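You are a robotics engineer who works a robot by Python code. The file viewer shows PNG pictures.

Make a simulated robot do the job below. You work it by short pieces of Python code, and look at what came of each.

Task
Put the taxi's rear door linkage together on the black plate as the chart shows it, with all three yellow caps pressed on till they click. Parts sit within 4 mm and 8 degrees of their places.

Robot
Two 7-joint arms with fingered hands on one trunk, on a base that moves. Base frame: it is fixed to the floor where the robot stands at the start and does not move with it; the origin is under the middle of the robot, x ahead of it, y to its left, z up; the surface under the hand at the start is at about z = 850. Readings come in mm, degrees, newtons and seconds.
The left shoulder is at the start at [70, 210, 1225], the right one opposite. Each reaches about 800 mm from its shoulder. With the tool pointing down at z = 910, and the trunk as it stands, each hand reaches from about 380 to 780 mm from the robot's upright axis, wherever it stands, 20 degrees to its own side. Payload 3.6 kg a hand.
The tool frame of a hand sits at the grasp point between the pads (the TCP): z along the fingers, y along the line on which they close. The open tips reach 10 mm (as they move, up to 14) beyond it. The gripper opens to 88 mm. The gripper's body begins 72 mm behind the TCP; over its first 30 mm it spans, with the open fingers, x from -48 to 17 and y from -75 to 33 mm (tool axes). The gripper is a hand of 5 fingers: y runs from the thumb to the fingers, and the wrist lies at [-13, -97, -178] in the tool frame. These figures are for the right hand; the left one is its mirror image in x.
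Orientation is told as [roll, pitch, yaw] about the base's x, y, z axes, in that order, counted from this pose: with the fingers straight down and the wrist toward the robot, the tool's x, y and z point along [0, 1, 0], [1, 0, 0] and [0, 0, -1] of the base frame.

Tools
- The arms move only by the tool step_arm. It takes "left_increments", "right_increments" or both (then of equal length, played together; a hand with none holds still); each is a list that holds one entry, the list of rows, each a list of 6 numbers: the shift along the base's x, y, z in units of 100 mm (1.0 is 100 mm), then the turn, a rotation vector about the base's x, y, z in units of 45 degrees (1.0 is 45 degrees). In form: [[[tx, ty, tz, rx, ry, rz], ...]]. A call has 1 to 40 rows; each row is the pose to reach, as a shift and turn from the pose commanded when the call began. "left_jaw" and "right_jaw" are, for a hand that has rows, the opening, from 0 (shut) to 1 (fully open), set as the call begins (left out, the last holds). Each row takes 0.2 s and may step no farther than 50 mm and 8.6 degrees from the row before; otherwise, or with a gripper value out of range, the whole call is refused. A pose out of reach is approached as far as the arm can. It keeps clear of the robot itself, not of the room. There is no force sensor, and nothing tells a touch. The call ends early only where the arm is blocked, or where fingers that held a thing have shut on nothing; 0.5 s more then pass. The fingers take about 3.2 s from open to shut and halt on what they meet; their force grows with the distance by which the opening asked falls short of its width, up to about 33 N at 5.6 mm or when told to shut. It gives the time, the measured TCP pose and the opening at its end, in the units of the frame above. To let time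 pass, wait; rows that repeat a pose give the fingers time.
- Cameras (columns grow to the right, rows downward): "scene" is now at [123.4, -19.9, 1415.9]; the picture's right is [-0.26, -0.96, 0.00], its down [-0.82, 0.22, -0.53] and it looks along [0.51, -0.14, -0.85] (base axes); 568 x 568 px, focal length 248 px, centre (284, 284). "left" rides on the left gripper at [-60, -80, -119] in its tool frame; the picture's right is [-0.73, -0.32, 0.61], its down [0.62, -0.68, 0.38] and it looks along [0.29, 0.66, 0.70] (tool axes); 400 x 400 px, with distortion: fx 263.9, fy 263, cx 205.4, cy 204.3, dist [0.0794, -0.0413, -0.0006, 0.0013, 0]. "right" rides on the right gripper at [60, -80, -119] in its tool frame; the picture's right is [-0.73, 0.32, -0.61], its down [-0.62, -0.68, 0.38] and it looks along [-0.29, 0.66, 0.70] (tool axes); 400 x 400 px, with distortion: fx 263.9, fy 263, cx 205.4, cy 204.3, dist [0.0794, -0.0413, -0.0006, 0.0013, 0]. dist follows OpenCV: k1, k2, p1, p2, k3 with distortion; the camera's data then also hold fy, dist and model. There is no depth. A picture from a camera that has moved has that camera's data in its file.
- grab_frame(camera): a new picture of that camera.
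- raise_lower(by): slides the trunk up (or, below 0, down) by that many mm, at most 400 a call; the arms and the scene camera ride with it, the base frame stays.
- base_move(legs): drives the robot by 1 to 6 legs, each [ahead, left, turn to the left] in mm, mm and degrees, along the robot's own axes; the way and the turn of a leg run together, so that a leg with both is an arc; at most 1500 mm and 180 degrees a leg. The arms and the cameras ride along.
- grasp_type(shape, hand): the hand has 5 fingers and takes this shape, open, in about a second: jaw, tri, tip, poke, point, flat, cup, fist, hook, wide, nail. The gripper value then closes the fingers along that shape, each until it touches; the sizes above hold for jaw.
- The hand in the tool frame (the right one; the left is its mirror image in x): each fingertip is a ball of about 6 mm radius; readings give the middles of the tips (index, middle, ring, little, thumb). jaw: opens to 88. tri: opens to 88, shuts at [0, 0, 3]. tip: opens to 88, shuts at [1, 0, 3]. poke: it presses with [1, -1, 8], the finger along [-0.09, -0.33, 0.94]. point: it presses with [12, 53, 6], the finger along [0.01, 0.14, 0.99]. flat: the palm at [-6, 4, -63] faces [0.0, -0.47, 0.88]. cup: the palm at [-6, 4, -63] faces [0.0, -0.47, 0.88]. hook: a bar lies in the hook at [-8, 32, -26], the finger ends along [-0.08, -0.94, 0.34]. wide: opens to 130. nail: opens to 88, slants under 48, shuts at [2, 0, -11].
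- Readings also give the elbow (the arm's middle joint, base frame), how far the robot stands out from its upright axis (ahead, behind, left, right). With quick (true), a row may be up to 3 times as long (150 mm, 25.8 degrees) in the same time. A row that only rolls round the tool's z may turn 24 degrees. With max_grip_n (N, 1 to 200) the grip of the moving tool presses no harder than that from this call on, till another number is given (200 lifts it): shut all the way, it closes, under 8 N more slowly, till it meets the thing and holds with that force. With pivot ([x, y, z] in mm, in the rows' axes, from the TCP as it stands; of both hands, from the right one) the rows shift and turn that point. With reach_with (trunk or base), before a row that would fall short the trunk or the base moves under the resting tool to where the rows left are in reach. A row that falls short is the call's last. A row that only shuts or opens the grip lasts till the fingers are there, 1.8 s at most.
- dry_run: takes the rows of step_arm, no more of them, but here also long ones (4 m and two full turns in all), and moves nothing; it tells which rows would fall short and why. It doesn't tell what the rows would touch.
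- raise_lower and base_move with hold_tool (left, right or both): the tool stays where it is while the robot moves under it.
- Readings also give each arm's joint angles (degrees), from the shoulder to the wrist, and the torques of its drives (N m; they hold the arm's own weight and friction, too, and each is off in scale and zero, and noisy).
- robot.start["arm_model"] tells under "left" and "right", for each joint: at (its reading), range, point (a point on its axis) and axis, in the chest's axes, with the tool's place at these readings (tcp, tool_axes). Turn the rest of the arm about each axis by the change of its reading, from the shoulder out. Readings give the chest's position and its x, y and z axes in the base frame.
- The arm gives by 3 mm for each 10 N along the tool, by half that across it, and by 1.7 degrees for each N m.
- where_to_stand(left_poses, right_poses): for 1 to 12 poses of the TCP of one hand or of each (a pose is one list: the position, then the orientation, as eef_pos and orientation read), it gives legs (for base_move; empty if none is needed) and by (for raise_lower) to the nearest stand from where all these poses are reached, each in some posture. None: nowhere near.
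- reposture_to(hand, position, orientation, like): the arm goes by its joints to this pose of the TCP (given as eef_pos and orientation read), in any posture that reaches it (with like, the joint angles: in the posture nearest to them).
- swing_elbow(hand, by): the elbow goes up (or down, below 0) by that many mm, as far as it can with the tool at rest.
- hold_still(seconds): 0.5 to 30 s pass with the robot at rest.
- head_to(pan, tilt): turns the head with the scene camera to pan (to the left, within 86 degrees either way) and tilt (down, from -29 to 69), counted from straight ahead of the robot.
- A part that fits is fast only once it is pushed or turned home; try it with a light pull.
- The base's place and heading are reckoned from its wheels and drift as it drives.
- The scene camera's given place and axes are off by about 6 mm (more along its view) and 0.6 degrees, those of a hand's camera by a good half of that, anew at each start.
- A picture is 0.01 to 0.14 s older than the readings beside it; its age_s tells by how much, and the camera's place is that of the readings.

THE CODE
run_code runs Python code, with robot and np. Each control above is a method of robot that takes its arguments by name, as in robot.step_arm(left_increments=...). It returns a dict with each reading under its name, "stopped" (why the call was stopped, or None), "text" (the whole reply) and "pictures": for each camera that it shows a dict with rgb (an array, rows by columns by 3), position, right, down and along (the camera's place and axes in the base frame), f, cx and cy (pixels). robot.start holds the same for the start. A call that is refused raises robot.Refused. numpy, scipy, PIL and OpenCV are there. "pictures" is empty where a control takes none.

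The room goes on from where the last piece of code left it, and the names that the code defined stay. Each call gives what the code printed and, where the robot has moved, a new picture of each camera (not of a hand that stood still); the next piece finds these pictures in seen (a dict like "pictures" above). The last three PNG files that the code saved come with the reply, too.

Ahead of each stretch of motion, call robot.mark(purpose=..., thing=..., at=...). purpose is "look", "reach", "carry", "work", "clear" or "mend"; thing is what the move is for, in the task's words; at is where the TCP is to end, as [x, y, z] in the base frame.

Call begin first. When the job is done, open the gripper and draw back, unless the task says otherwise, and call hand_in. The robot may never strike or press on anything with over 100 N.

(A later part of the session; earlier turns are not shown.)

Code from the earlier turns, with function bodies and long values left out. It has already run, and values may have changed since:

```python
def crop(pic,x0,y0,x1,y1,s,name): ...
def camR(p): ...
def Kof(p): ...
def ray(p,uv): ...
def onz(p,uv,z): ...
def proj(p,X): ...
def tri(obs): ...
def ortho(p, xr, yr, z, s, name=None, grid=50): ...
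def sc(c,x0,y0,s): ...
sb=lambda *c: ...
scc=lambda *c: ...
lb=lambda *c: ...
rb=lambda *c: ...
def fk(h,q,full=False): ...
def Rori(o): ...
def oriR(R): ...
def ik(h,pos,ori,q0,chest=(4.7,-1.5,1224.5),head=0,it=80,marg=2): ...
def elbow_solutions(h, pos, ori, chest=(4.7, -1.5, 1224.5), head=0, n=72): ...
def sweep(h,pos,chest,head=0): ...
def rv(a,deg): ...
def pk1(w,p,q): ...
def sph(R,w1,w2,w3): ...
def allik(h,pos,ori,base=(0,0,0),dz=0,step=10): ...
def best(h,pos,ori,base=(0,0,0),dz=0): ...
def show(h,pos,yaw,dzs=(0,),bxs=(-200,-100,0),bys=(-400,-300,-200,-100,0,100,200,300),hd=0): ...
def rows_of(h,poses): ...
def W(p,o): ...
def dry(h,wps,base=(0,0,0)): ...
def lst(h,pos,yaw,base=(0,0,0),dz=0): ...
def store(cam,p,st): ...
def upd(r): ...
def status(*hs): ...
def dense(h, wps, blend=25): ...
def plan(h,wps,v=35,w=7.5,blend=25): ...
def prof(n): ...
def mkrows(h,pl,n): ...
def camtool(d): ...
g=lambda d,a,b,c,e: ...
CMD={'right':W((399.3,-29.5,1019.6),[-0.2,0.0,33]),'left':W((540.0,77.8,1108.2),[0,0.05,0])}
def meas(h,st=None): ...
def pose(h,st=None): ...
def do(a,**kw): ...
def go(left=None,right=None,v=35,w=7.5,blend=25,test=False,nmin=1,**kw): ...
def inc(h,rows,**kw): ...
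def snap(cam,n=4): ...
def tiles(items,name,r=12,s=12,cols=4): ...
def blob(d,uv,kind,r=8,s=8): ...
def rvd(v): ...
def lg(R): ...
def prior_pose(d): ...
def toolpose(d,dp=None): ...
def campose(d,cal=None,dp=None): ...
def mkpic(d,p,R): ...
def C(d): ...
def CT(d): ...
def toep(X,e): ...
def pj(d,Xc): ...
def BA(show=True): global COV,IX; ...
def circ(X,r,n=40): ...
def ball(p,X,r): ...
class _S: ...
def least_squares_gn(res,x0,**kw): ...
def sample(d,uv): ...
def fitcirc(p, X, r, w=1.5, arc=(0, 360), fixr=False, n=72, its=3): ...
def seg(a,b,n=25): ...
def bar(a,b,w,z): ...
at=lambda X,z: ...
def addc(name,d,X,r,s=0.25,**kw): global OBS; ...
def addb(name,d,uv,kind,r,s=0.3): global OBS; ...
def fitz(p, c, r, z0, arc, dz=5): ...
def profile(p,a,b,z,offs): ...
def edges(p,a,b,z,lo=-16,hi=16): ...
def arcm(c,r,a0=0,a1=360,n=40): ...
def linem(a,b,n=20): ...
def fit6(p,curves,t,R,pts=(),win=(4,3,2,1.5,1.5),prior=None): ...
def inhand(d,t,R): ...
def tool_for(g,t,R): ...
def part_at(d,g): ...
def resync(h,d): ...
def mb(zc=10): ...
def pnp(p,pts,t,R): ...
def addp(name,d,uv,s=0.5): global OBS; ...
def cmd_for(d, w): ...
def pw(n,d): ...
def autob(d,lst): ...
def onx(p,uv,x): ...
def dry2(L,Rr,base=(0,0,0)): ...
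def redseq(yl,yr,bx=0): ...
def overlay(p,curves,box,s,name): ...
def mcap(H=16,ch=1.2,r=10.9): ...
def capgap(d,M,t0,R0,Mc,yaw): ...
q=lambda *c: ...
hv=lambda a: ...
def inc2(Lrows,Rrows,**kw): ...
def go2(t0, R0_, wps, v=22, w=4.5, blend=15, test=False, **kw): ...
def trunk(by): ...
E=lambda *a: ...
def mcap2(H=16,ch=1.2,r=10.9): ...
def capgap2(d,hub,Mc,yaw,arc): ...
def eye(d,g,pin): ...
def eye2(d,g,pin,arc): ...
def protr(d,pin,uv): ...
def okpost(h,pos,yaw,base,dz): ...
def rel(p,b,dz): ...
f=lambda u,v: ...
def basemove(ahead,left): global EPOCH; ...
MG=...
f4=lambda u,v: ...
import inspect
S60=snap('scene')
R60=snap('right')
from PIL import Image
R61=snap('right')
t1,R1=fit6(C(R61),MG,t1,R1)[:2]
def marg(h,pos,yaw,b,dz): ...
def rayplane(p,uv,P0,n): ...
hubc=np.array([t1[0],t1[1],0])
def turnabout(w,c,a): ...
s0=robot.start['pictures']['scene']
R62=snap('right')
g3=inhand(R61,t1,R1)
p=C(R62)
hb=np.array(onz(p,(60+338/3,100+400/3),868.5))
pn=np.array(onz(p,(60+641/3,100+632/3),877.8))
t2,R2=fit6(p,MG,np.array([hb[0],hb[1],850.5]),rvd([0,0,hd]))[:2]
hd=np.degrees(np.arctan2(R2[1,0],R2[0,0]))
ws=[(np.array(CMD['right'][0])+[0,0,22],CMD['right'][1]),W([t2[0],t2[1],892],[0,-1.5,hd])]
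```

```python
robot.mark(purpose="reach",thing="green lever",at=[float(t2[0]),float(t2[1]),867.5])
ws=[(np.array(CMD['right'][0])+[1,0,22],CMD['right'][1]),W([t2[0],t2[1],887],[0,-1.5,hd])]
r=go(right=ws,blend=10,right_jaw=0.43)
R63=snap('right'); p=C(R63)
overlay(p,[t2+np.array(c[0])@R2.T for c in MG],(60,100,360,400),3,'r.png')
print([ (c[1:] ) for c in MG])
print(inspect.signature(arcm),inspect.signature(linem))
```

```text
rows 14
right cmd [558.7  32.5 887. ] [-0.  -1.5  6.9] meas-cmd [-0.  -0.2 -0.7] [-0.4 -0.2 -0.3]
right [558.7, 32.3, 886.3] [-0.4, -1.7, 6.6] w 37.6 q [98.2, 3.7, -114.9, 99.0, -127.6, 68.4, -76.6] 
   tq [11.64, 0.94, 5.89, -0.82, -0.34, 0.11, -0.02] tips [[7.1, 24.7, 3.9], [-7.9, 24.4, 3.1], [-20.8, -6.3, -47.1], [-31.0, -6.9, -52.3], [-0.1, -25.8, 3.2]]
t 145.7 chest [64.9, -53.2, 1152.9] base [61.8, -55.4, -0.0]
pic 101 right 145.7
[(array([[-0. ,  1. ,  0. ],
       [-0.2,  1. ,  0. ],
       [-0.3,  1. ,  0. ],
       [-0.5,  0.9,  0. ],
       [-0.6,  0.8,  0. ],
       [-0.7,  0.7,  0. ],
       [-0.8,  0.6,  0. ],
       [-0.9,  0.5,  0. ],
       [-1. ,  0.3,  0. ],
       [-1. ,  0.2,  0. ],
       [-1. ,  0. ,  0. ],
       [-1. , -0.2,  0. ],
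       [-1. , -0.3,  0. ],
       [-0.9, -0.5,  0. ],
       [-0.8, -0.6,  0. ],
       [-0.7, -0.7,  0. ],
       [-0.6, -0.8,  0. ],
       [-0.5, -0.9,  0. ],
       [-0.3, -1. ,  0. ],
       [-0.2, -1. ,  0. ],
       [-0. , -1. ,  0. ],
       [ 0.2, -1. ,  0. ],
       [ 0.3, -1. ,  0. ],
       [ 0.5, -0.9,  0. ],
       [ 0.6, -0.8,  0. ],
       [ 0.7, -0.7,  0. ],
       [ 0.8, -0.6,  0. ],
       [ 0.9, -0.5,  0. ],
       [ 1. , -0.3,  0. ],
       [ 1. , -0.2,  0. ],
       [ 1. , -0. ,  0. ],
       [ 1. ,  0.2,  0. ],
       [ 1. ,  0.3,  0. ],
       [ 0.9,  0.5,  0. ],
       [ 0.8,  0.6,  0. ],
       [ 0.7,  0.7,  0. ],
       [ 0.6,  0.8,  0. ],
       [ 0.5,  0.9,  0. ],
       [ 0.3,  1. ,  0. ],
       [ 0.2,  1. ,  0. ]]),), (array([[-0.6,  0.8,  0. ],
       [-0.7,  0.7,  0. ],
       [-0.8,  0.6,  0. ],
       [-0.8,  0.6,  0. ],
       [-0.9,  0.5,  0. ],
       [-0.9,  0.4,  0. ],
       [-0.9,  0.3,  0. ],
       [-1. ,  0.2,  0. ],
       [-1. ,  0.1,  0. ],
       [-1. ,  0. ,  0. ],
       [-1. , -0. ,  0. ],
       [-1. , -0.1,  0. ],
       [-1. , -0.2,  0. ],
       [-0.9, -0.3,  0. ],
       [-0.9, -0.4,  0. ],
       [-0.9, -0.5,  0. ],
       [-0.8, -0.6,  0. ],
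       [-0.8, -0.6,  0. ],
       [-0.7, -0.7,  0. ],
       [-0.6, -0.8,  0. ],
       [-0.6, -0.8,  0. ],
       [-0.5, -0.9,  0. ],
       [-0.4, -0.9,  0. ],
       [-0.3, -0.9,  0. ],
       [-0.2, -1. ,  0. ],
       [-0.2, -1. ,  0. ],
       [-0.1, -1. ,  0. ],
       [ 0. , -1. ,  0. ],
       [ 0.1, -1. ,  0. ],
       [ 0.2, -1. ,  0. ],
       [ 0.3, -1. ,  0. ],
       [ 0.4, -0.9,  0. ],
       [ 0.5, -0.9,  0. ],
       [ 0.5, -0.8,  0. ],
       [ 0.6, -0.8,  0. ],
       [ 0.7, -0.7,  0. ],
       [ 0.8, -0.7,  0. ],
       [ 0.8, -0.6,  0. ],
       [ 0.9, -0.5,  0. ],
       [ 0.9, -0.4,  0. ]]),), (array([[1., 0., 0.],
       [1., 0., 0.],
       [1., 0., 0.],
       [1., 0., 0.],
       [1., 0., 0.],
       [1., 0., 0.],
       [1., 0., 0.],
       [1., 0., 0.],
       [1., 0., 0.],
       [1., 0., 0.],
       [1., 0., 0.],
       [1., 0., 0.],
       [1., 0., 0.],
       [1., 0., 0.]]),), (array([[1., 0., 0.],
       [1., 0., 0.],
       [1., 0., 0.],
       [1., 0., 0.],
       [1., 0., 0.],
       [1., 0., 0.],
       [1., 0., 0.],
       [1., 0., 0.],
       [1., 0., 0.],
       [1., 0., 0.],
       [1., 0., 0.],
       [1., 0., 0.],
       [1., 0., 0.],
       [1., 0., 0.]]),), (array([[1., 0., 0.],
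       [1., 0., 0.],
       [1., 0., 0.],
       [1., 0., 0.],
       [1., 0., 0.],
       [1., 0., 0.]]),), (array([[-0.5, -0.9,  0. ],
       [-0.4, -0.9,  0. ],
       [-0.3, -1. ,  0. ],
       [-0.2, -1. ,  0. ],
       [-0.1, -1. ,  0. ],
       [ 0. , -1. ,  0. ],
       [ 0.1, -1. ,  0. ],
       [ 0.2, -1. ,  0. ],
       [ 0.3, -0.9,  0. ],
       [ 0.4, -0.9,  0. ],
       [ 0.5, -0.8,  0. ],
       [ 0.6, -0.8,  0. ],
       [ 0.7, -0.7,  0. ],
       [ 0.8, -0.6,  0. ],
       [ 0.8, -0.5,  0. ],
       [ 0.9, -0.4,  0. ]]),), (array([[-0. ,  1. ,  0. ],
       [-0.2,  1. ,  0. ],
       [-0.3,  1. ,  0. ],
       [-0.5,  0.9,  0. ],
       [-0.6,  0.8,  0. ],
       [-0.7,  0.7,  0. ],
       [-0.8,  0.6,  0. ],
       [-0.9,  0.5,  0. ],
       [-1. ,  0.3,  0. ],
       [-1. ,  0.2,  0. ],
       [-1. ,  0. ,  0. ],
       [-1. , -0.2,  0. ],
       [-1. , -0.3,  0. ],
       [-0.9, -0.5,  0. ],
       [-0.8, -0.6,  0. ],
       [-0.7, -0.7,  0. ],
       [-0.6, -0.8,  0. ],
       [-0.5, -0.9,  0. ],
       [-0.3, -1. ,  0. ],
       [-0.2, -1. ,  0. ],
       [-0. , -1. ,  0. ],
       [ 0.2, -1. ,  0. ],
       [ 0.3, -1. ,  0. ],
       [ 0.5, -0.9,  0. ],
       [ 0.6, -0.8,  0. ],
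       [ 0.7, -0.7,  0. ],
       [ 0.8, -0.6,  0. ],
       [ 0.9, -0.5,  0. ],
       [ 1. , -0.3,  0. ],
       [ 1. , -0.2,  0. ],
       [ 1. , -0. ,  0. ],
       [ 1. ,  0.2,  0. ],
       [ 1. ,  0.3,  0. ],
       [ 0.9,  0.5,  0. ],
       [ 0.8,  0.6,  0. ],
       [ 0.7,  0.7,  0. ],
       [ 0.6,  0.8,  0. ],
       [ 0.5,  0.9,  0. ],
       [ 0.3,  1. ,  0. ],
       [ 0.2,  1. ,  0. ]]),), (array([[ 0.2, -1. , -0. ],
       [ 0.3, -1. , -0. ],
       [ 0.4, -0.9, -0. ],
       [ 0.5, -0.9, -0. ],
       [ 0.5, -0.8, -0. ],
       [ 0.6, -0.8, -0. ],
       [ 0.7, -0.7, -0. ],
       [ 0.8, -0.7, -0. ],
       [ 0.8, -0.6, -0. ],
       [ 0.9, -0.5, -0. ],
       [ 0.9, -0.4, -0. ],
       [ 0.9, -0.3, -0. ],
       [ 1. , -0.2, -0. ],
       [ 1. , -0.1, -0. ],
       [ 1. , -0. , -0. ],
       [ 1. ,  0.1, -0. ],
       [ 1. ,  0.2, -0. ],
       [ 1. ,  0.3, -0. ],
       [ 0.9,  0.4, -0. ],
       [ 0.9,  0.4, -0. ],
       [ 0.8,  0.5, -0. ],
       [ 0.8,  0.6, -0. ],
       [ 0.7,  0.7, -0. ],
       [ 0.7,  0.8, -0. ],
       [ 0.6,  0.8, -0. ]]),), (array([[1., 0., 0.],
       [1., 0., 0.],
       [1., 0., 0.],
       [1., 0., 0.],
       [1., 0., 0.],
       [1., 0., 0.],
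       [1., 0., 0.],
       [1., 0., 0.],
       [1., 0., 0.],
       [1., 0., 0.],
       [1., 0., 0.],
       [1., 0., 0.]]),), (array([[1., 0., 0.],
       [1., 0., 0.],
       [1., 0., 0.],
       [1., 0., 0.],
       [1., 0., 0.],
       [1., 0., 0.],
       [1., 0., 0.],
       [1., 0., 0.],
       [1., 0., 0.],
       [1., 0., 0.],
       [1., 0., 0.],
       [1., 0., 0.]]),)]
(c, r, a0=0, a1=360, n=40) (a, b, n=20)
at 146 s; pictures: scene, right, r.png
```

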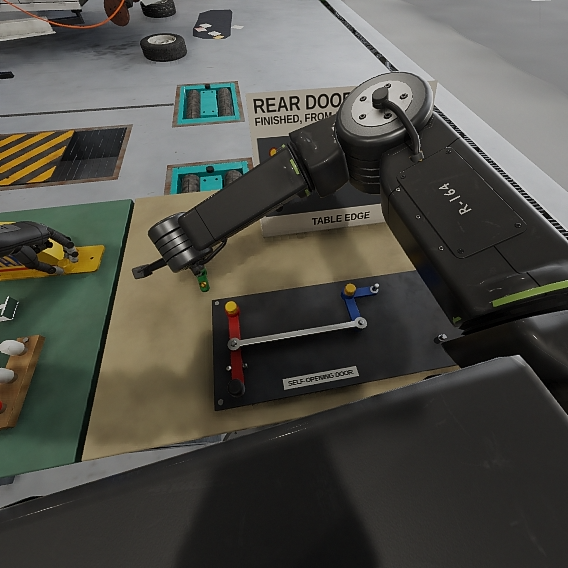

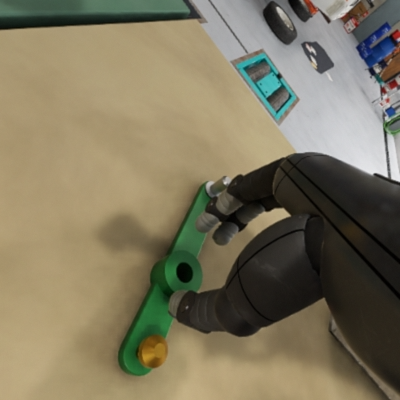

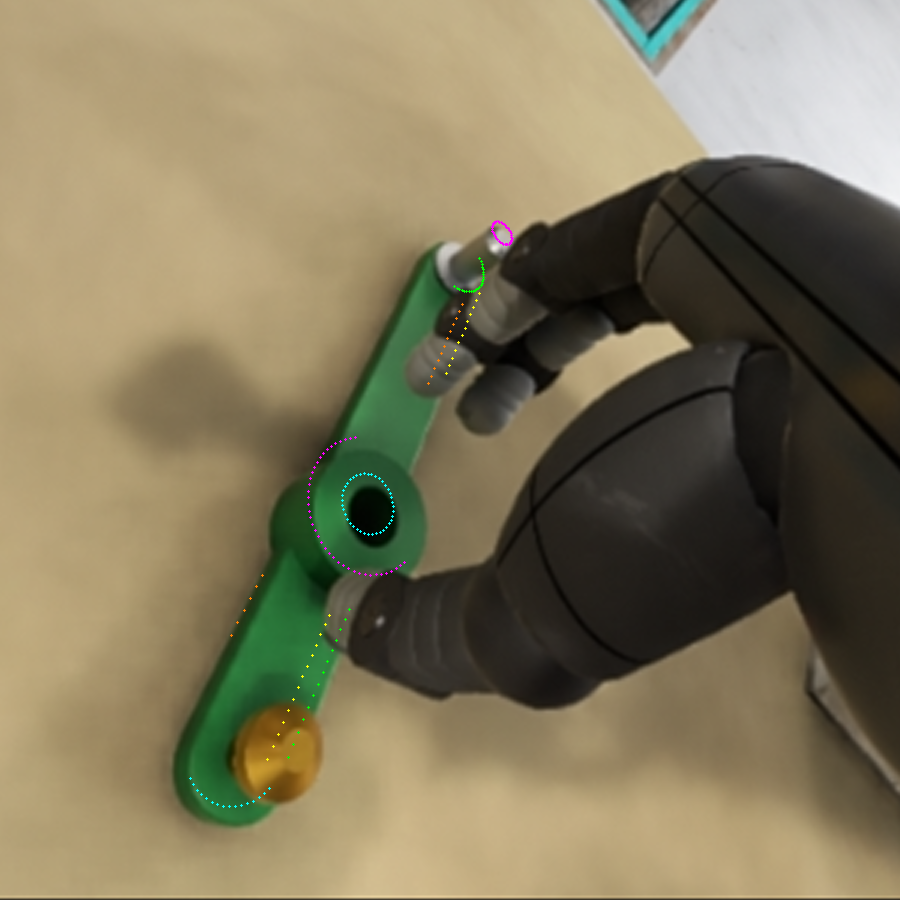

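```python
MG2=[arcm([0,0,18],6.2,0,360,40),arcm([0,0,18],14,-130,-50,16),arcm([0,0,18],14,40,140,16),arcm([0,0,0.3],14,70,125,12),
     linem([35,10,0.3],[80,10,0.3],16),linem([-44,10,0.3],[-16,10,0.3],12),linem([25,10,8],[75,10,8],14),linem([-44,10,8],[-16,10,8],10),
     arcm([-45,0,0.3],10,90,160,12),arcm([85,0,27.3],3.5,0,360,20),arcm([85,0,9.2],9,50,170,14),arcm([-45,0,24.6],2.9,0,360,16)]
ta,Ra=fit6(p,MG2[:-1],t2+[-2,0,0],R2,win=(5,4,3,2,1.5,1.5))[:2]
overlay(p,[ta+np.array(c[0])@Ra.T for c in MG2],(90,160,290,390),4,'r.png')
gi=inhand(R63,ta,Ra); print(np.round(gi[0],2)); print(np.round(gi[1]*100,1))
print(toolpose(R63)[0])
```

```text
fit t [557.2  30.1 849.4] rpy [-0.4 -0.4  7.4] res 0.11
[-1.8 -2.7 36.7]
[[   1.3  100.     0.4]
 [ 100.    -1.3    2.2]
 [   2.2    0.4 -100. ]]
[558.7  32.2 886.2]
at 146 s; pictures: r.png
```

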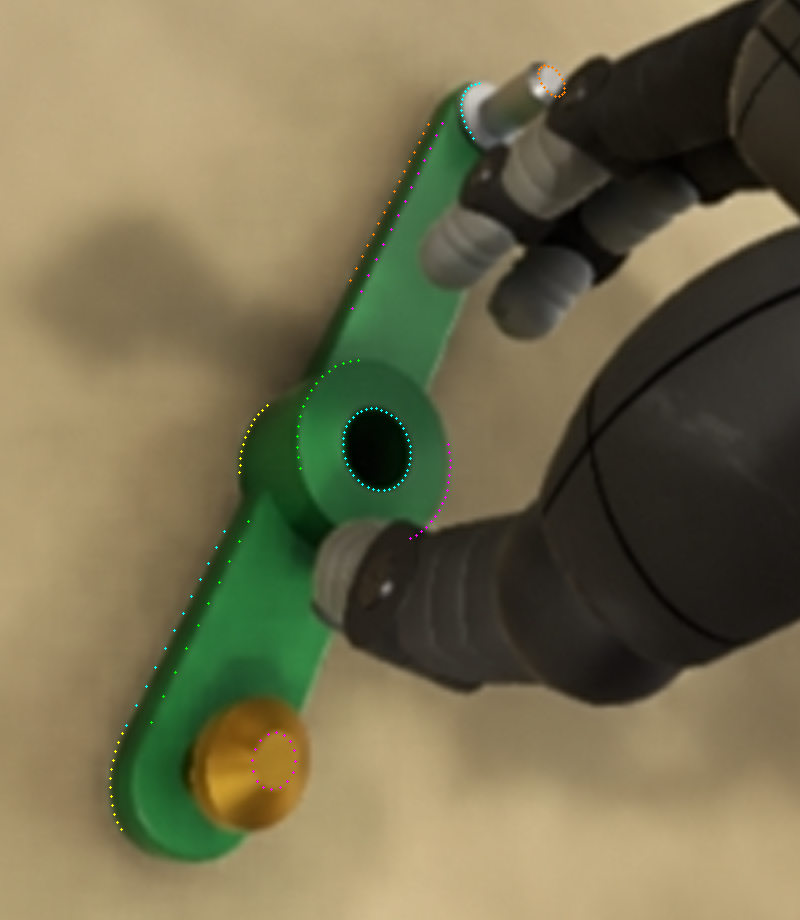

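```python
tp,tR=toolpose(R63)
dv=ta-(tp+tR@np.array([0,-0.8,17.0])); print(dv)
c0=np.array(CMD['right'][0])
ws=[W(c0+dv*[1,1,0.35],[0,-1.5,7.4]),W(c0+dv,[0,-1.5,7.4])]
r=go(right=ws,v=7,blend=2)
R64=snap('right'); p=C(R64)
tb,Rb=fit6(p,MG2[:-1],ta,Ra)[:2]
overlay(p,[tb+np.array(c[0])@Rb.T for c in MG2],(80,150,280,380),4,'r.png')
gi=inhand(R64,tb,Rb); print(np.round(gi[0],2)); print(np.round(gi[1]*100,1))
```

```text
[ -1.1  -2.  -19.8]
rows 5
right cmd [557.6  30.5 867.2] [ 0.  -1.5  7.4] meas-cmd [-0.2 -0.4  1.9] [-0.3 -0.2 -0.3]
right [557.4, 30.1, 869.1] [-0.3, -1.7, 7.1] w 37.5 q [96.3, 3.5, -116.3, 98.6, -129.8, 67.3, -75.8] 
   tq [10.38, 0.65, 5.05, -0.41, -0.11, -0.06, -0.1] tips [[7.1, 24.7, 3.9], [-7.9, 24.4, 3.1], [-20.8, -6.3, -47.1], [-31.0, -6.9, -52.3], [-0.1, -25.8, 3.2]]
t 147.1 chest [64.7, -53.2, 1153.0] base [61.8, -55.4, -0.0]
pic 102 right 147.1
fit t [557.7  30.1 849.6] rpy [-0.7 -0.3  7.3] res 0.14
[-0.  -0.3 18.5]
[[   0.2  100.     0.8]
 [ 100.    -0.3    2.2]
 [   2.2    0.8 -100. ]]
at 147 s; pictures: scene, right, r.png
```

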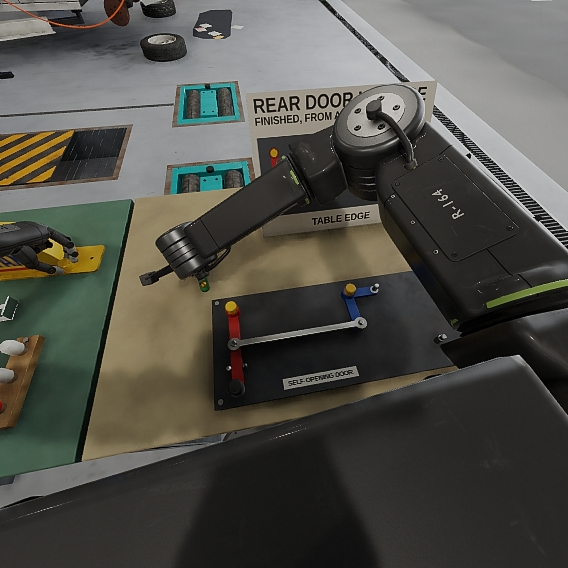

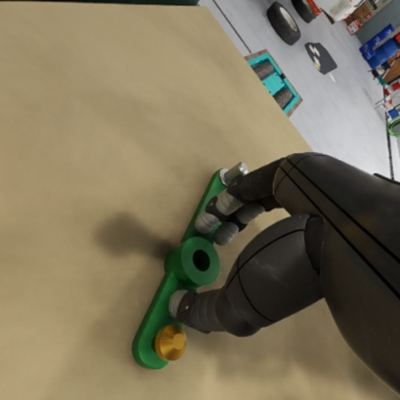

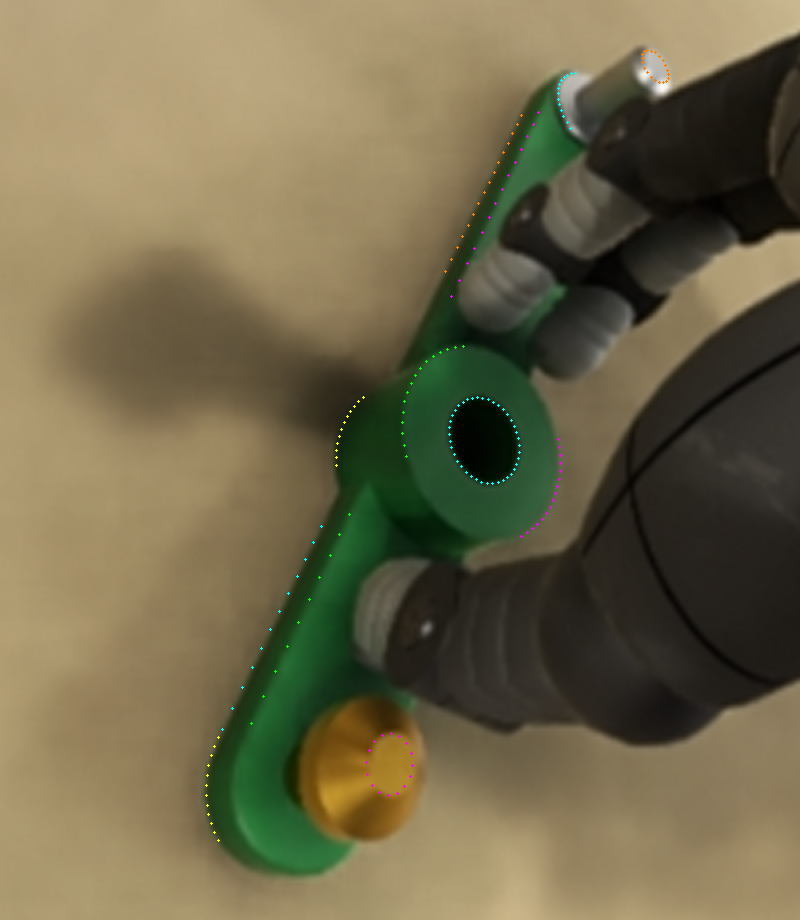

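```python
r=inc('right',[[0,0,0.6]],right_jaw=0,max_grip_n=20)
R65=snap('right'); p=C(R65)
tb,Rb=fit6(p,MG2[:-1],tb,Rb)[:2]
overlay(p,[tb+np.array(c[0])@Rb.T for c in MG2],(80,150,280,380),4,'r.png')
gi=inhand(R65,tb,Rb); print(np.round(gi[0],2)); print(np.round(gi[1]*100,1))
```

```text
right cmd [557.6  30.5 867.8] [ 0.  -1.5  7.4] meas-cmd [ 0.3 -0.7  1. ] [-0.3 -0.2 -0.3]
right [557.9, 29.8, 868.8] [-0.3, -1.7, 7.1] w 15.2 q [96.2, 3.6, -116.4, 98.5, -129.8, 67.2, -75.9] 
   tq [11.19, 0.6, 5.47, -0.5, -0.12, 0.12, -0.04] tips [[8.2, 13.9, 4.1], [-8.1, 14.2, 2.8], [-20.7, -5.4, -51.6], [-30.0, -7.2, -56.5], [-1.0, -17.4, 3.2]]
t 148.9 chest [64.7, -53.4, 1153.0] base [61.8, -55.4, -0.0]
pic 103 right 148.9
fit t [557.2  29.8 849.9] rpy [-0.5 -0.4  6.7] res 0.15
[ 0.1 -0.8 18.2]
[[  -0.9  100.     0.6]
 [ 100.     0.9    2.1]
 [   2.1    0.6 -100. ]]
at 149 s; pictures: scene, right, r.png
```

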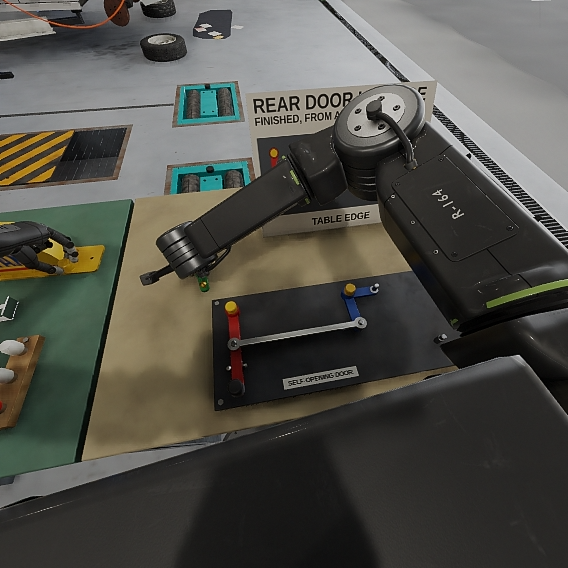

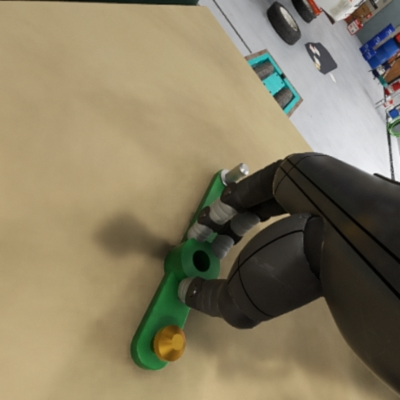

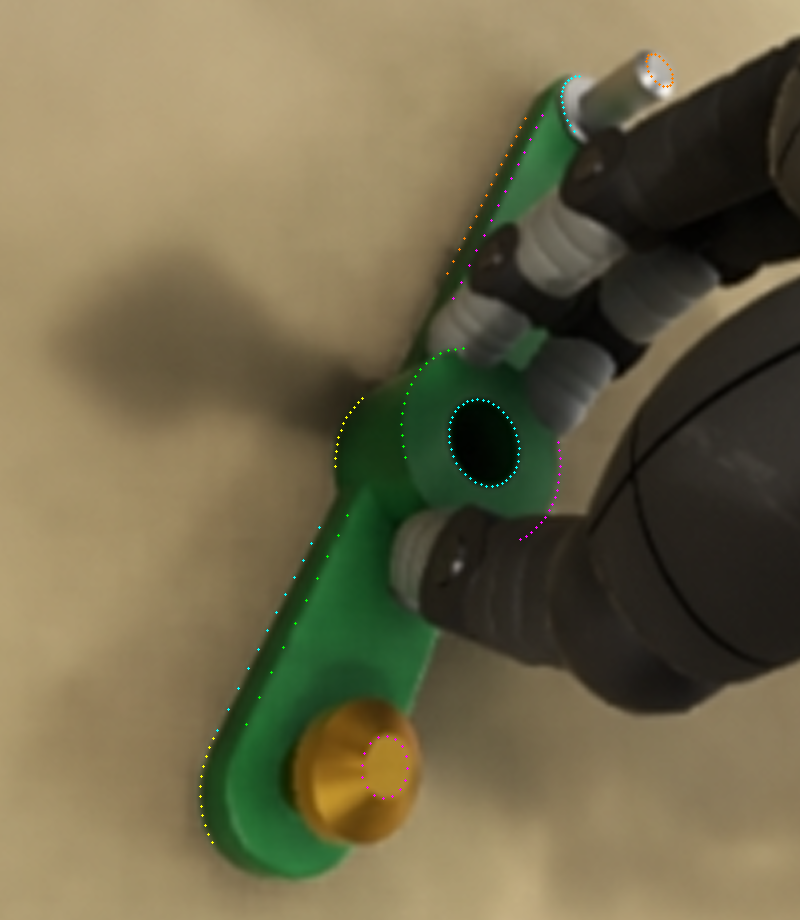

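```python
gA=gi
robot.mark(purpose="carry",thing="green lever",at=[267.5,-411.5,878])
r=inc('right',[[0,0,4],[0,0,10],[0,0,16]])
R66=snap('right'); p=C(R66)
MG3=[MG2[0]]+[arcm([0,0,18],14,-120,-70,10)]+MG2[2:-1]
def gfit(d,g,box=(80,150,280,380),show=True):
    p=C(d); t_,R_=part_at(d,g)
    t_,R_=fit6(p,MG3,t_,R_)[:2]
    if show: overlay(p,[t_+np.array(c[0])@R_.T for c in MG3],box,4,'r.png')
    g=inhand(d,t_,R_); print('inhand',np.round(g[0],2),'rot',np.round(lg(g[1]@gA[1].T),2))
    return t_,R_,g
tb,Rb,gi=gfit(R66,gA)
for dz in (-20,40,100):
  for b in [(0,-330),(-50,-330),(-50,-280)]:
    print(dz,b,'R link',marg('right',[485,-553,860],80,b,dz),marg('right',[340,-333,880],85,b,dz),'L link',marg('left',[485,-553,860],-100,b,dz),marg('left',[340,-333,880],-95,b,dz),'cap',[marg('left',[267,-411,890],y,b,dz) for y in (-90,-70,-50,-35)])
go(right=[W([552,25,940],[0,-1.5,15]),W([470,-140,940],[0,-1.5,70]),W([330,-340,940],[0,-1.5,85]),W([267,-411,918],[0,-1.5,85]),W([267,-411,878],[0,-1.5,85])],test=True)
```

```text
right cmd [557.6  30.5 883.8] [ 0.  -1.5  7.4] meas-cmd [-0.6 -0.8  0.4] [-0.2 -0.1 -0.2]
right [557.0, 29.7, 884.2] [-0.2, -1.6, 7.2] w 16.4 q [97.9, 4.2, -115.2, 99.6, -128.0, 67.9, -76.8] 
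   tq [13.09, 1.77, 6.65, -0.86, -0.43, 0.04, -0.06] tips [[6.6, 13.6, 3.5], [-6.8, 13.6, 2.8], [-21.6, -4.1, -54.2], [-31.8, -4.7, -59.2], [0.9, -17.8, 2.8]]
t 150.2 chest [65.1, -53.2, 1152.9] base [61.8, -55.4, -0.0]
pic 104 right 150.2
fit t [556.5  30.  865.3] rpy [-2.8  0.2  4.2] res 0.2
inhand [ 0.3 -1.4 18.4] rot [ 0.6 -2.3  2.5]
-20 (0, -330) R link 35 14 L link 6 22 cap [16, 11, 9, 8]
-20 (-50, -330) R link 33 9 L link - 33 cap [24, 18, 16, 15]
-20 (-50, -280) R link 30 14 L link - 37 cap [31, 26, 22, 13]
40 (0, -330) R link 38 18 L link - 30 cap [23, 18, 14, 8]
40 (-50, -330) R link 37 15 L link - 40 cap [30, 25, 21, 13]
40 (-50, -280) R link 32 19 L link - 43 cap [36, 32, 21, 14]
100 (0, -330) R link 40 20 L link - 39 cap [32, 28, 16, 7]
100 (-50, -330) R link 37 22 L link - 44 cap [39, 34, 24, 14]
100 (-50, -280) R link 31 26 L link - 41 cap [36, 33, 23, 14]
NOT MOVED 22 right hand would fall short: row 11, 12, 13, 14, 15, 16, 17, 18, 19, 20, 21, 22 (row 11: joint 7 at its end (1 is at the shoulder); short by 32.0 mm and 3.0 degrees; another posture of the arm reaches the last pose; with reach_with the robot looks for a place from which the rows are in reach)
right fingertips at the last pose, as now bent (base frame): [[261.0, -397.0, 874.0], [275.0, -398.0, 876.0], [287.0, -419.0, 933.0], [297.0, -420.0, 937.0], [265.0, -429.0, 876.0]]
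at 150 s; pictures: scene, right, r.png
```

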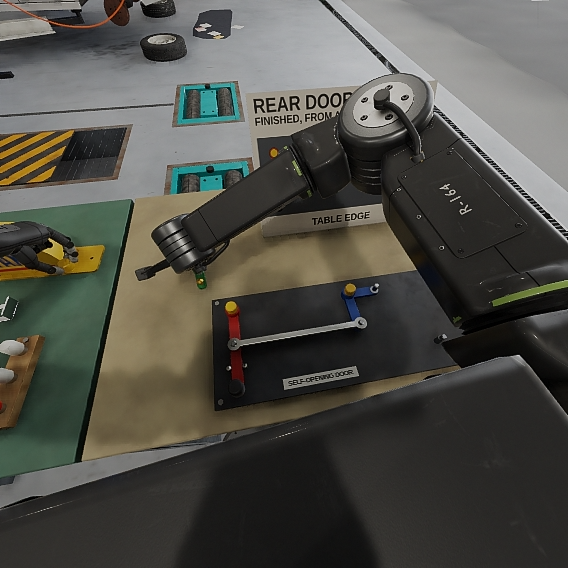

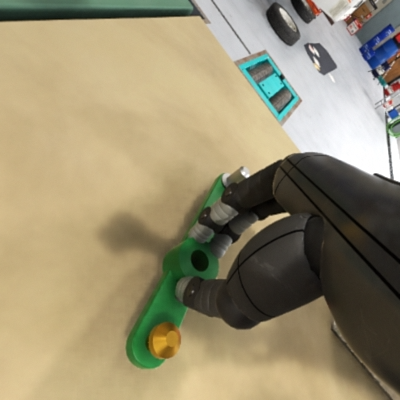

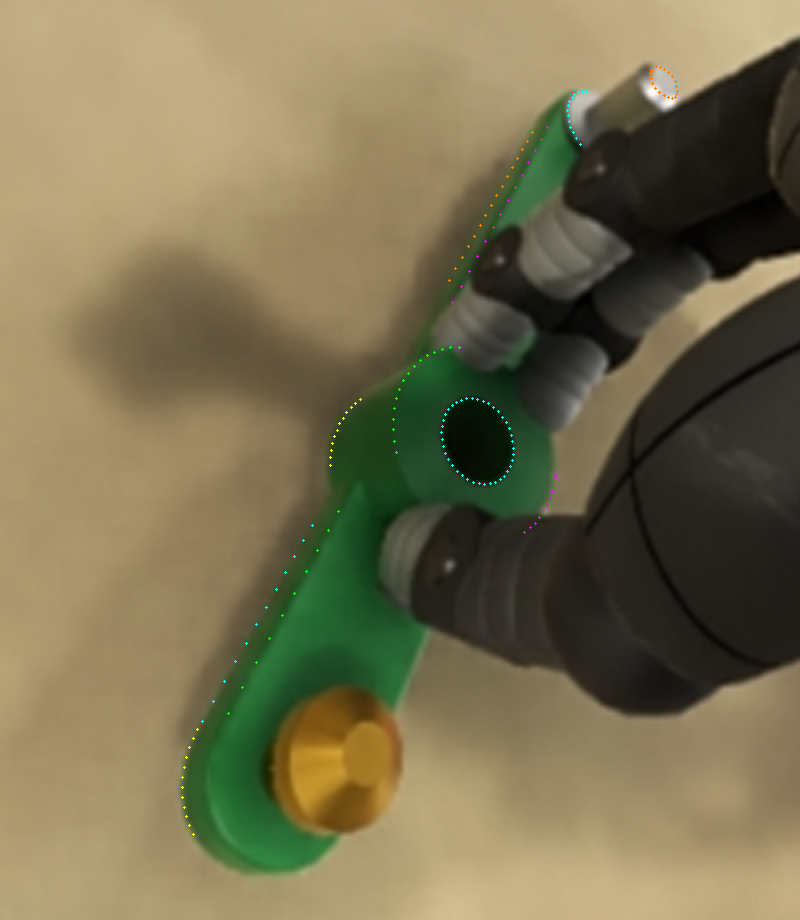

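```python
def dr(h,wps,off=(0,0,0)):
    p0,R0=CMD[h]; rows=[]; 
    pts=[(np.array(p0,float),R0)]+[(np.array(w[0],float)-np.array(off),w[1]) for w in wps]
    for w in pts[1:]:
        rows.append(list((w[0]-p0)/100)+list(np.array(lg(w[1]@R0.T))/45))
    r=robot.dry_run(**{h+'_increments':[[[float(x) for x in r_] for r_ in rows]]})
    return r['text'].split('\n')[0][:230]
O=lambda y:[0,-1.5,y]
for up in (0,55,120,180):
    z0=max(940,884+up)
    print('up',up)
    for nm,path in [('turn first',[W([555,25,z0],O(85)),W([400,-220,940],O(85)),W([267,-411,920],O(85)),W([267,-411,878],O(85))]),
                 ('turn late',[W([555,25,z0],O(10)),W([480,-200,940],O(20)),W([380,-400,940],O(30)),W([267,-411,920],O(85)),W([267,-411,878],O(85))]),
                 ('turn mid',[W([555,25,z0],O(20)),W([480,-200,940],O(45)),W([380,-400,940],O(50)),W([267,-411,920],O(60)),W([267,-411,878],O(60)),W([267,-411,878],O(85))]),
                 ('turn over',[W([555,25,z0],O(100)),W([480,-200,940],O(100)),W([380,-400,940],O(90)),W([267,-411,920],O(85)),W([267,-411,878],O(85))])]:
        print('  ',nm,dr('right',path,(0,0,up)))
lst('right',[267,-411,880],85,(62,-55,0),-15)
lst('right',[267,-411,880],85,(62,-55,0),80)
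```

```text
up 0
   turn first right hand would fall short: row 2, 3, 4 (row 2: joint 3, 5 at its end (1 is at the shoulder); short by 207.0 mm and 0.0 degrees; another posture of the arm reaches the last pose; with reach_with the robot looks for a place from w
   turn late right hand would fall short: row 3, 4 (row 3: joint 4 at its end (1 is at the shoulder); short by 177.0 mm and 8.0 degrees; another posture of the arm reaches the last pose; with reach_with the robot looks for a place from which t
   turn mid right hand would fall short: row 3, 4, 5, 6 (row 3: joint 3, 7 at its end (1 is at the shoulder); short by 135.0 mm and 3.0 degrees; another posture of the arm reaches the last pose; with reach_with the robot looks for a place fro
   turn over right hand would fall short: row 2, 3, 4, 5 (row 2: joint 3, 5 at its end (1 is at the shoulder); short by 198.0 mm and 0.0 degrees; another posture of the arm reaches the last pose; with reach_with the robot looks for a place fro
up 55
   turn first right hand would fall short: row 2, 3, 4 (row 2: joint 3, 5 at its end (1 is at the shoulder); short by 194.0 mm and 1.0 degrees; another posture of the arm reaches the last pose; with reach_with the robot looks for a place from w
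   turn late every row is in reach
   turn mid right hand would fall short: row 3, 4, 5, 6 (row 3: joint 3, 7 at its end (1 is at the shoulder); short by 124.0 mm and 3.0 degrees; another posture of the arm reaches the last pose; with reach_with the robot looks for a place fro
   turn over right hand would fall short: row 2, 3, 4, 5 (row 2: joint 3, 5 at its end (1 is at the shoulder); short by 203.0 mm and 1.0 degrees; another posture of the arm reaches the last pose; with reach_with the robot looks for a place fro
up 120
   turn first right hand would fall short: row 2, 3, 4 (row 2: joint 3, 5 at its end (1 is at the shoulder); short by 187.0 mm and 1.0 degrees; another posture of the arm reaches the last pose; with reach_with the robot looks for a place from w
   turn late every row is in reach
   turn mid right hand would fall short: row 3, 4, 5, 6 (row 3: joint 3, 7 at its end (1 is at the shoulder); short by 101.0 mm and 2.0 degrees; another posture of the arm reaches the last pose; with reach_with the robot looks for a place fro
   turn over right hand would fall short: row 2, 3, 4, 5 (row 2: joint 3, 5 at its end (1 is at the shoulder); short by 220.0 mm and 1.0 degrees; another posture of the arm reaches the last pose; with reach_with the robot looks for a place fro
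up 180
   turn first right hand would fall short: row 2, 3, 4 (row 2: joint 3, 5 at its end (1 is at the shoulder); short by 182.0 mm and 1.0 degrees; another posture of the arm reaches the last pose; with reach_with the robot looks for a place from w
   turn late right hand would fall short: row 3, 4, 5 (row 3: joint 5 at its end (1 is at the shoulder); short by 42.0 mm and 2.0 degrees; another posture of the arm reaches the last pose; with reach_with the robot looks for a place from which
   turn mid right hand would fall short: row 3, 4, 5, 6 (row 3: joint 3, 7 at its end (1 is at the shoulder); short by 68.0 mm and 2.0 degrees; another posture of the arm reaches the last pose; with reach_with the robot looks for a place from
   turn over right hand would fall short: row 2, 3, 4, 5 (row 2: joint 3, 5 at its end (1 is at the shoulder); short by 235.0 mm and 1.0 degrees; another posture of the arm reaches the last pose; with reach_with the robot looks for a place fro
right [267, -411, 880] 85 (62, -55, 0) -15
     12 -45 [ 109   19  133  127 -104  -69  147]
     12 -45 [109  19 133 127  76  69 -33]
     10 -30 [ 119   28  136  127 -112  -56  152]
     10 -30 [119  28 136 127  68  56 -28]
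     9 -15 [ 130   38  137  127 -123  -43  160]
     9 -15 [130  38 137 127  57  43 -20]
     4 -15 [ -50  142  -42  127 -123  -43  160]
     4 -15 [-50 142 -42 127  57  43 -20]
     10 0 [142  47 137 127  39  33  -5]
     14 0 [-38 133 -43 127  39  33  -5]
     12 15 [157  56 132 127  11  27  20]
     16 15 [-23 124 -48 127  11  27  20]
     5 30 [  -1  116  -60  127  159  -29 -131]
     16 30 [ -1 116 -60 127 -21  29  49]
     16 45 [  30  111  -81  127  134  -36 -109]
     16 45 [ 30 111 -81 127 -46  36  71]
     16 60 [  66  112 -108  127  119  -47  -97]
     16 60 [  66  112 -108  127  -61   47   83]
     16 75 [  94  118 -125  127  109  -60  -90]
     16 75 [  94  118 -125  127  -71   60   90]
     7 90 [ 113  127 -134  127  101  -73  -86]
     7 90 [ 113  127 -134  127  -79   73   94]
right [267, -411, 880] 85 (62, -55, 0) 80
     3 -60 [ 86  15 141 115 -87 -77 145]
     4 -60 [ 86  15 141 115  93  77 -35]
     0 -45 [ 93  25 147 115 -95 -64 145]
     0 -45 [ 93  25 147 115  85  64 -35]
     2 0 [ -64  122  -23  115 -135  -29  167]
     2 0 [-64 122 -23 115  45  29 -13]
     12 15 [-53 111 -24 115  14  22  13]
     5 30 [ 151   80  142  115  155  -23 -133]
     5 30 [151  80 142 115 -25  23  47]
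     8 30 [ -29  100  -38  115  155  -23 -133]
     29 30 [-29 100 -38 115 -25  23  47]
     27 45 [  62   97 -120  115  128  -32 -111]
     27 45 [  62   97 -120  115  -52   32   69]
     4 75 [-62  62  22 115 101 -55 -96]
     4 75 [-62  62  22 115 -79  55  84]
     12 90 [-53  51  24 115  92 -68 -94]
     12 90 [-53  51  24 115 -88  68  86]
     0 105 [-46  40  27 115  85 -81 -94]
     0 105 [-46  40  27 115 -95  81  86]
at 150 s; pictures: scene
```

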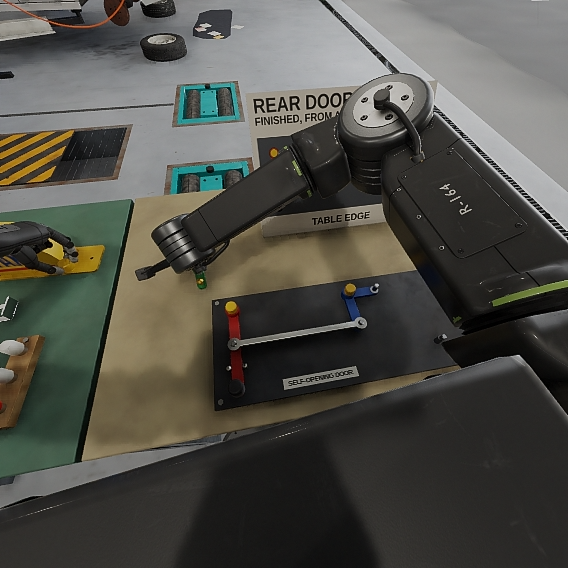

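```python
import io,contextlib
def gt(h,wps,off=(0,0,0),**k):
    b=io.StringIO()
    with contextlib.redirect_stdout(b):
        try: go(**{h:[(np.array(w[0],float)-np.array(off),w[1]) for w in wps]},test=True,**k)
        except Exception as e: print('EXC',e)
    return b.getvalue().split('\n')[0][:170]
for up in (55,90,120,150):
    print('up',up)
    for nm,path in [('late',[W([480,-200,940],O(20)),W([380,-400,940],O(30)),W([267,-411,920],O(85)),W([267,-411,878],O(85))]),
                 ('late2',[W([470,-200,940],O(7)),W([330,-400,935],O(7)),W([267,-411,920],O(85)),W([267,-411,878],O(85))]),
                 ('late3',[W([450,-200,940],O(20)),W([267,-411,920],O(40)),W([267,-411,878],O(40)),W([267,-411,878],O(85))]),
                 ('late4',[W([470,-200,940],O(0)),W([380,-430,935],O(0)),W([267,-411,920],O(85)),W([267,-411,878],O(85))]),
                 ]:
        print('  ',nm,gt('right',path,(0,0,up)))
for b in [(-50,-280),(-50,-330),(-100,-330),(-100,-400)]:
    lst('right',[267,-411,880],85,(b[0],b[1],0),20)
```

```text
up 55
   late NOT MOVED 24 every row is in reach
   late2 NOT MOVED 27 right hand would fall short: row 9, 10, 11, 12, 13, 14, 15, 16, 17, 18, 19, 20, 21, 22, 23, 24, 25, 26, 27 (row 9: joint 4 at its end (1 is at the shoulder);
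   late3 NOT MOVED 24 right hand would fall short: row 9, 10, 11, 12, 13, 14, 15, 16, 17, 18, 19, 20, 21, 22 (row 9: joint 4 at its end (1 is at the shoulder); short by 24.0 mm an
   late4 NOT MOVED 28 right hand would fall short: row 10, 11, 12, 13, 14, 15, 16, 17, 18, 19, 20, 21, 22, 23, 24, 25, 26, 27 (row 10: joint 4 at its end (1 is at the shoulder); s
up 90
   late NOT MOVED 24 every row is in reach
   late2 NOT MOVED 27 right hand would fall short: row 10, 11, 12, 13, 14, 15, 16, 17, 18, 19, 20, 21, 22 (row 10: joint 4 at its end (1 is at the shoulder); short by 13.0 mm and 
   late3 NOT MOVED 24 right hand would fall short: row 10, 11, 12, 13, 14, 15, 16, 17 (row 10: joint 4 at its end (1 is at the shoulder); short by 22.0 mm and 2.0 degrees; another
   late4 NOT MOVED 28 right hand would fall short: row 12 (row 12: joint 4, 5 at its end (1 is at the shoulder); short by 35.0 mm and 0.0 degrees; another posture of the arm reach
up 120
   late NOT MOVED 24 every row is in reach
   late2 NOT MOVED 28 right hand would fall short: row 10, 12, 13, 14, 15, 16, 17, 18, 19, 20, 21, 22, 23, 24, 25, 26, 27, 28 (row 10: joint 5 at its end (1 is at the shoulder); s
   late3 NOT MOVED 24 right hand would fall short: row 14, 15, 16, 17, 18, 19, 20, 21, 22, 23, 24 (row 14: joint 1, 4, 7 at its end (1 is at the shoulder); short by 26.0 mm and 2.
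   late4 NOT MOVED 29 right hand would fall short: row 18, 19, 20, 21, 22, 23, 24, 25, 26, 27, 28, 29 (row 18: joint 1, 7 at its end (1 is at the shoulder); short by 8.0 mm and 6.
up 150
   late NOT MOVED 24 every row is in reach
   late2 NOT MOVED 28 right hand would fall short: row 9, 10, 11, 12, 13, 14, 17, 18, 19, 20, 21, 22, 23, 24, 25, 26, 27, 28 (row 9: joint 5 at its end (1 is at the shoulder); sho
   late3 NOT MOVED 25 right hand would fall short: row 15, 16, 17, 18, 19, 20, 21, 22, 23, 24, 25 (row 15: joint 1, 7 at its end (1 is at the shoulder); short by 26.0 mm and 2.0 d
   late4 NOT MOVED 29 right hand would fall short: row 10, 11, 12, 13, 14, 15, 16, 18, 19, 20, 21, 22, 23, 24, 25, 26, 27, 28, 29 (row 10: joint 3, 5 at its end (1 is at the shoul
right [267, -411, 880] 85 (-50, -280, 0) 20
     5 60 [  96   54 -141  128   65  -16   -6]
     15 75 [  77   62 -118  128   71  -29  -19]
     11 75 [  77   62 -118  128 -109   29  161]
     15 90 [ 48  65 -84 128  72 -42 -27]
     15 90 [  48   65  -84  128 -108   42  153]
     15 105 [ 21  60 -53 128  70 -55 -33]
     15 105 [  21   60  -53  128 -110   55  147]
     13 120 [  5  50 -33 128  67 -68 -39]
     13 120 [   5   50  -33  128 -113   68  141]
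     0 135 [ -3  38 -20 128  62 -80 -45]
     0 135 [  -3   38  -20  128 -118   80  135]
right [267, -411, 880] 85 (-50, -330, 0) 20
     7 60 [  95   42 -139  128   42  -17   26]
     7 60 [  95   42 -139  128 -138   17 -154]
     15 75 [  81   51 -122  128   58  -28    2]
     15 90 [ 60  55 -98 128  62 -40 -10]
     2 90 [  60   55  -98  128 -118   40  170]
     15 105 [ 37  54 -72 128  62 -52 -19]
     11 105 [  37   54  -72  128 -118   52  161]
     15 120 [ 19  48 -50 128  60 -64 -27]
     15 120 [  19   48  -50  128 -120   64  153]
     5 135 [  6  38 -35 128  57 -76 -35]
     5 135 [   6   38  -35  128 -123   76  145]
right [267, -411, 880] 85 (-100, -330, 0) 20
     11 60 [  95   41 -136  119   74  -14   -5]
     25 75 [  81   48 -118  119   76  -27  -15]
     6 75 [  81   48 -118  119 -104   27  165]
     25 90 [ 62  52 -95 119  74 -40 -21]
     12 90 [  62   52  -95  119 -106   40  159]
     25 105 [ 42  50 -71 119  71 -52 -26]
     18 105 [  42   50  -71  119 -109   52  154]
     16 120 [ 26  44 -51 119  66 -65 -32]
     16 120 [  26   44  -51  119 -114   65  148]
     4 135 [ 15  35 -36 119  61 -77 -38]
     4 135 [  15   35  -36  119 -119   77  142]
right [267, -411, 880] 85 (-100, -400, 0) 20
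     1 45 [ 103   17 -145  116    4   -8   84]
     13 60 [  94   27 -134  116   54  -15   25]
     13 60 [  94   27 -134  116 -126   15 -155]
     27 75 [  83   34 -119  116   64  -26    6]
     28 90 [  68   39 -102  116   66  -38   -4]
     28 105 [ 52  39 -84 116  64 -50 -12]
     4 105 [  52   39  -84  116 -116   50  168]
     19 120 [ 37  36 -66 116  60 -61 -19]
     11 120 [  37   36  -66  116 -120   61  161]
     8 135 [ 25  29 -51 116  56 -72 -27]
     8 135 [  25   29  -51  116 -124   72  153]
at 150 s; pictures: scene
```

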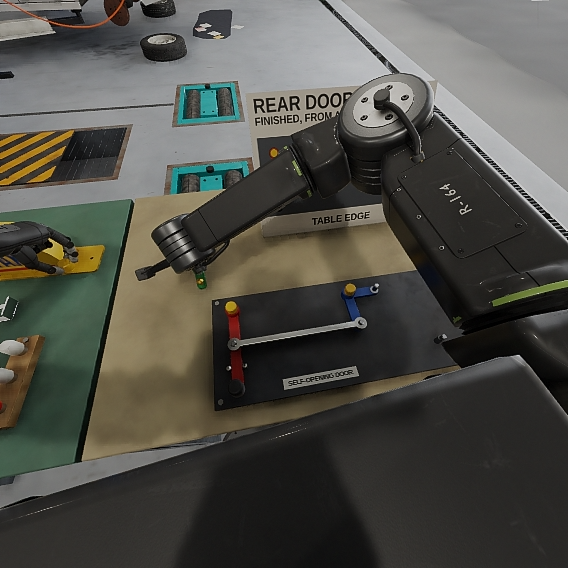

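```python
trunk(85)
R67=snap('right')
tb,Rb,gi=gfit(R67,gi)
ok=np.linalg.norm(gi[0]-gA[0])<2.5
path=[W([480,-200,945],O(20)),W([380,-400,940],O(30)),W([267,-411,919],O(86))]
s=gt('right',path+[W([267,-411,878],O(86))]); print(s,ok)
if ok and 'every row' in s:
    r=go(right=path)
    R68=snap('right')
    tb,Rb,gi=gfit(R68,gi)
```

```text
None
left meas-cmd [-2.3  2.3  0.8]
right meas-cmd [-1.   0.3 -0.8]
left [557.7, 252.3, 1045.8] [0.0, -2.8, -34.4] w 16.1 q [110.8, 78.7, -116.7, 112.3, 93.0, -42.8, -2.9] 
   tq [5.22, -3.28, 9.08, -0.13, -0.04, 0.49, -0.01] tips [[-7.3, 13.1, 3.2], [7.7, 12.6, 2.5], [22.1, -3.0, -55.1], [30.7, -4.6, -59.5], [-0.2, -14.3, 3.5]]
right [556.6, 30.8, 968.0] [-0.4, -1.5, 7.1] w 16.0 q [97.8, 4.0, -115.3, 99.5, -128.1, 67.9, -76.6] 
   tq [12.87, 1.08, 6.68, -0.66, -0.42, 0.16, -0.08] tips [[6.6, 13.6, 3.5], [-6.8, 13.6, 2.8], [-21.6, -4.1, -54.2], [-31.8, -4.7, -59.2], [0.9, -17.8, 2.8]]
t 151.6 chest [65.3, -53.6, 1239.0] base [61.8, -55.4, -0.0]
pic 105 right 151.6
fit t [555.7  30.4 949.6] rpy [-2.1  0.2  3.3] res 0.2
inhand [ 0.3 -1.4 18.5] rot [ 0.6 -1.6  3.4]
NOT MOVED 24 every row is in reach True
rows 23
right cmd [ 267. -411.  919.] [ 0.  -1.5 86. ] meas-cmd [-0.6 -0.5  0.1] [-0.  -0.2 -0.1]
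right [266.4, -411.5, 919.1] [-0.2, -1.5, 85.9] w 15.6 q [-26.3, 128.2, -47.9, 127.3, -159.0, -32.0, -170.0] 
   tq [3.65, 9.25, 1.8, 0.82, 0.25, -0.61, 0.0] tips [[6.6, 13.6, 3.5], [-9.8, 14.1, 3.7], [-21.6, -4.1, -54.2], [-31.8, -4.7, -59.2], [-1.4, -16.3, 1.3]]
t 157.8 chest [64.1, -55.3, 1237.3] base [61.8, -55.4, -0.0]
pic 106 right 157.8
fit t [ 267.6 -412.   900.3] rpy [-2.4  0.9 83. ] res 0.13
inhand [-0.8 -1.  18.5] rot [ 1.2 -1.9  2.3]
at 158 s; pictures: scene, right, left, r.png
```

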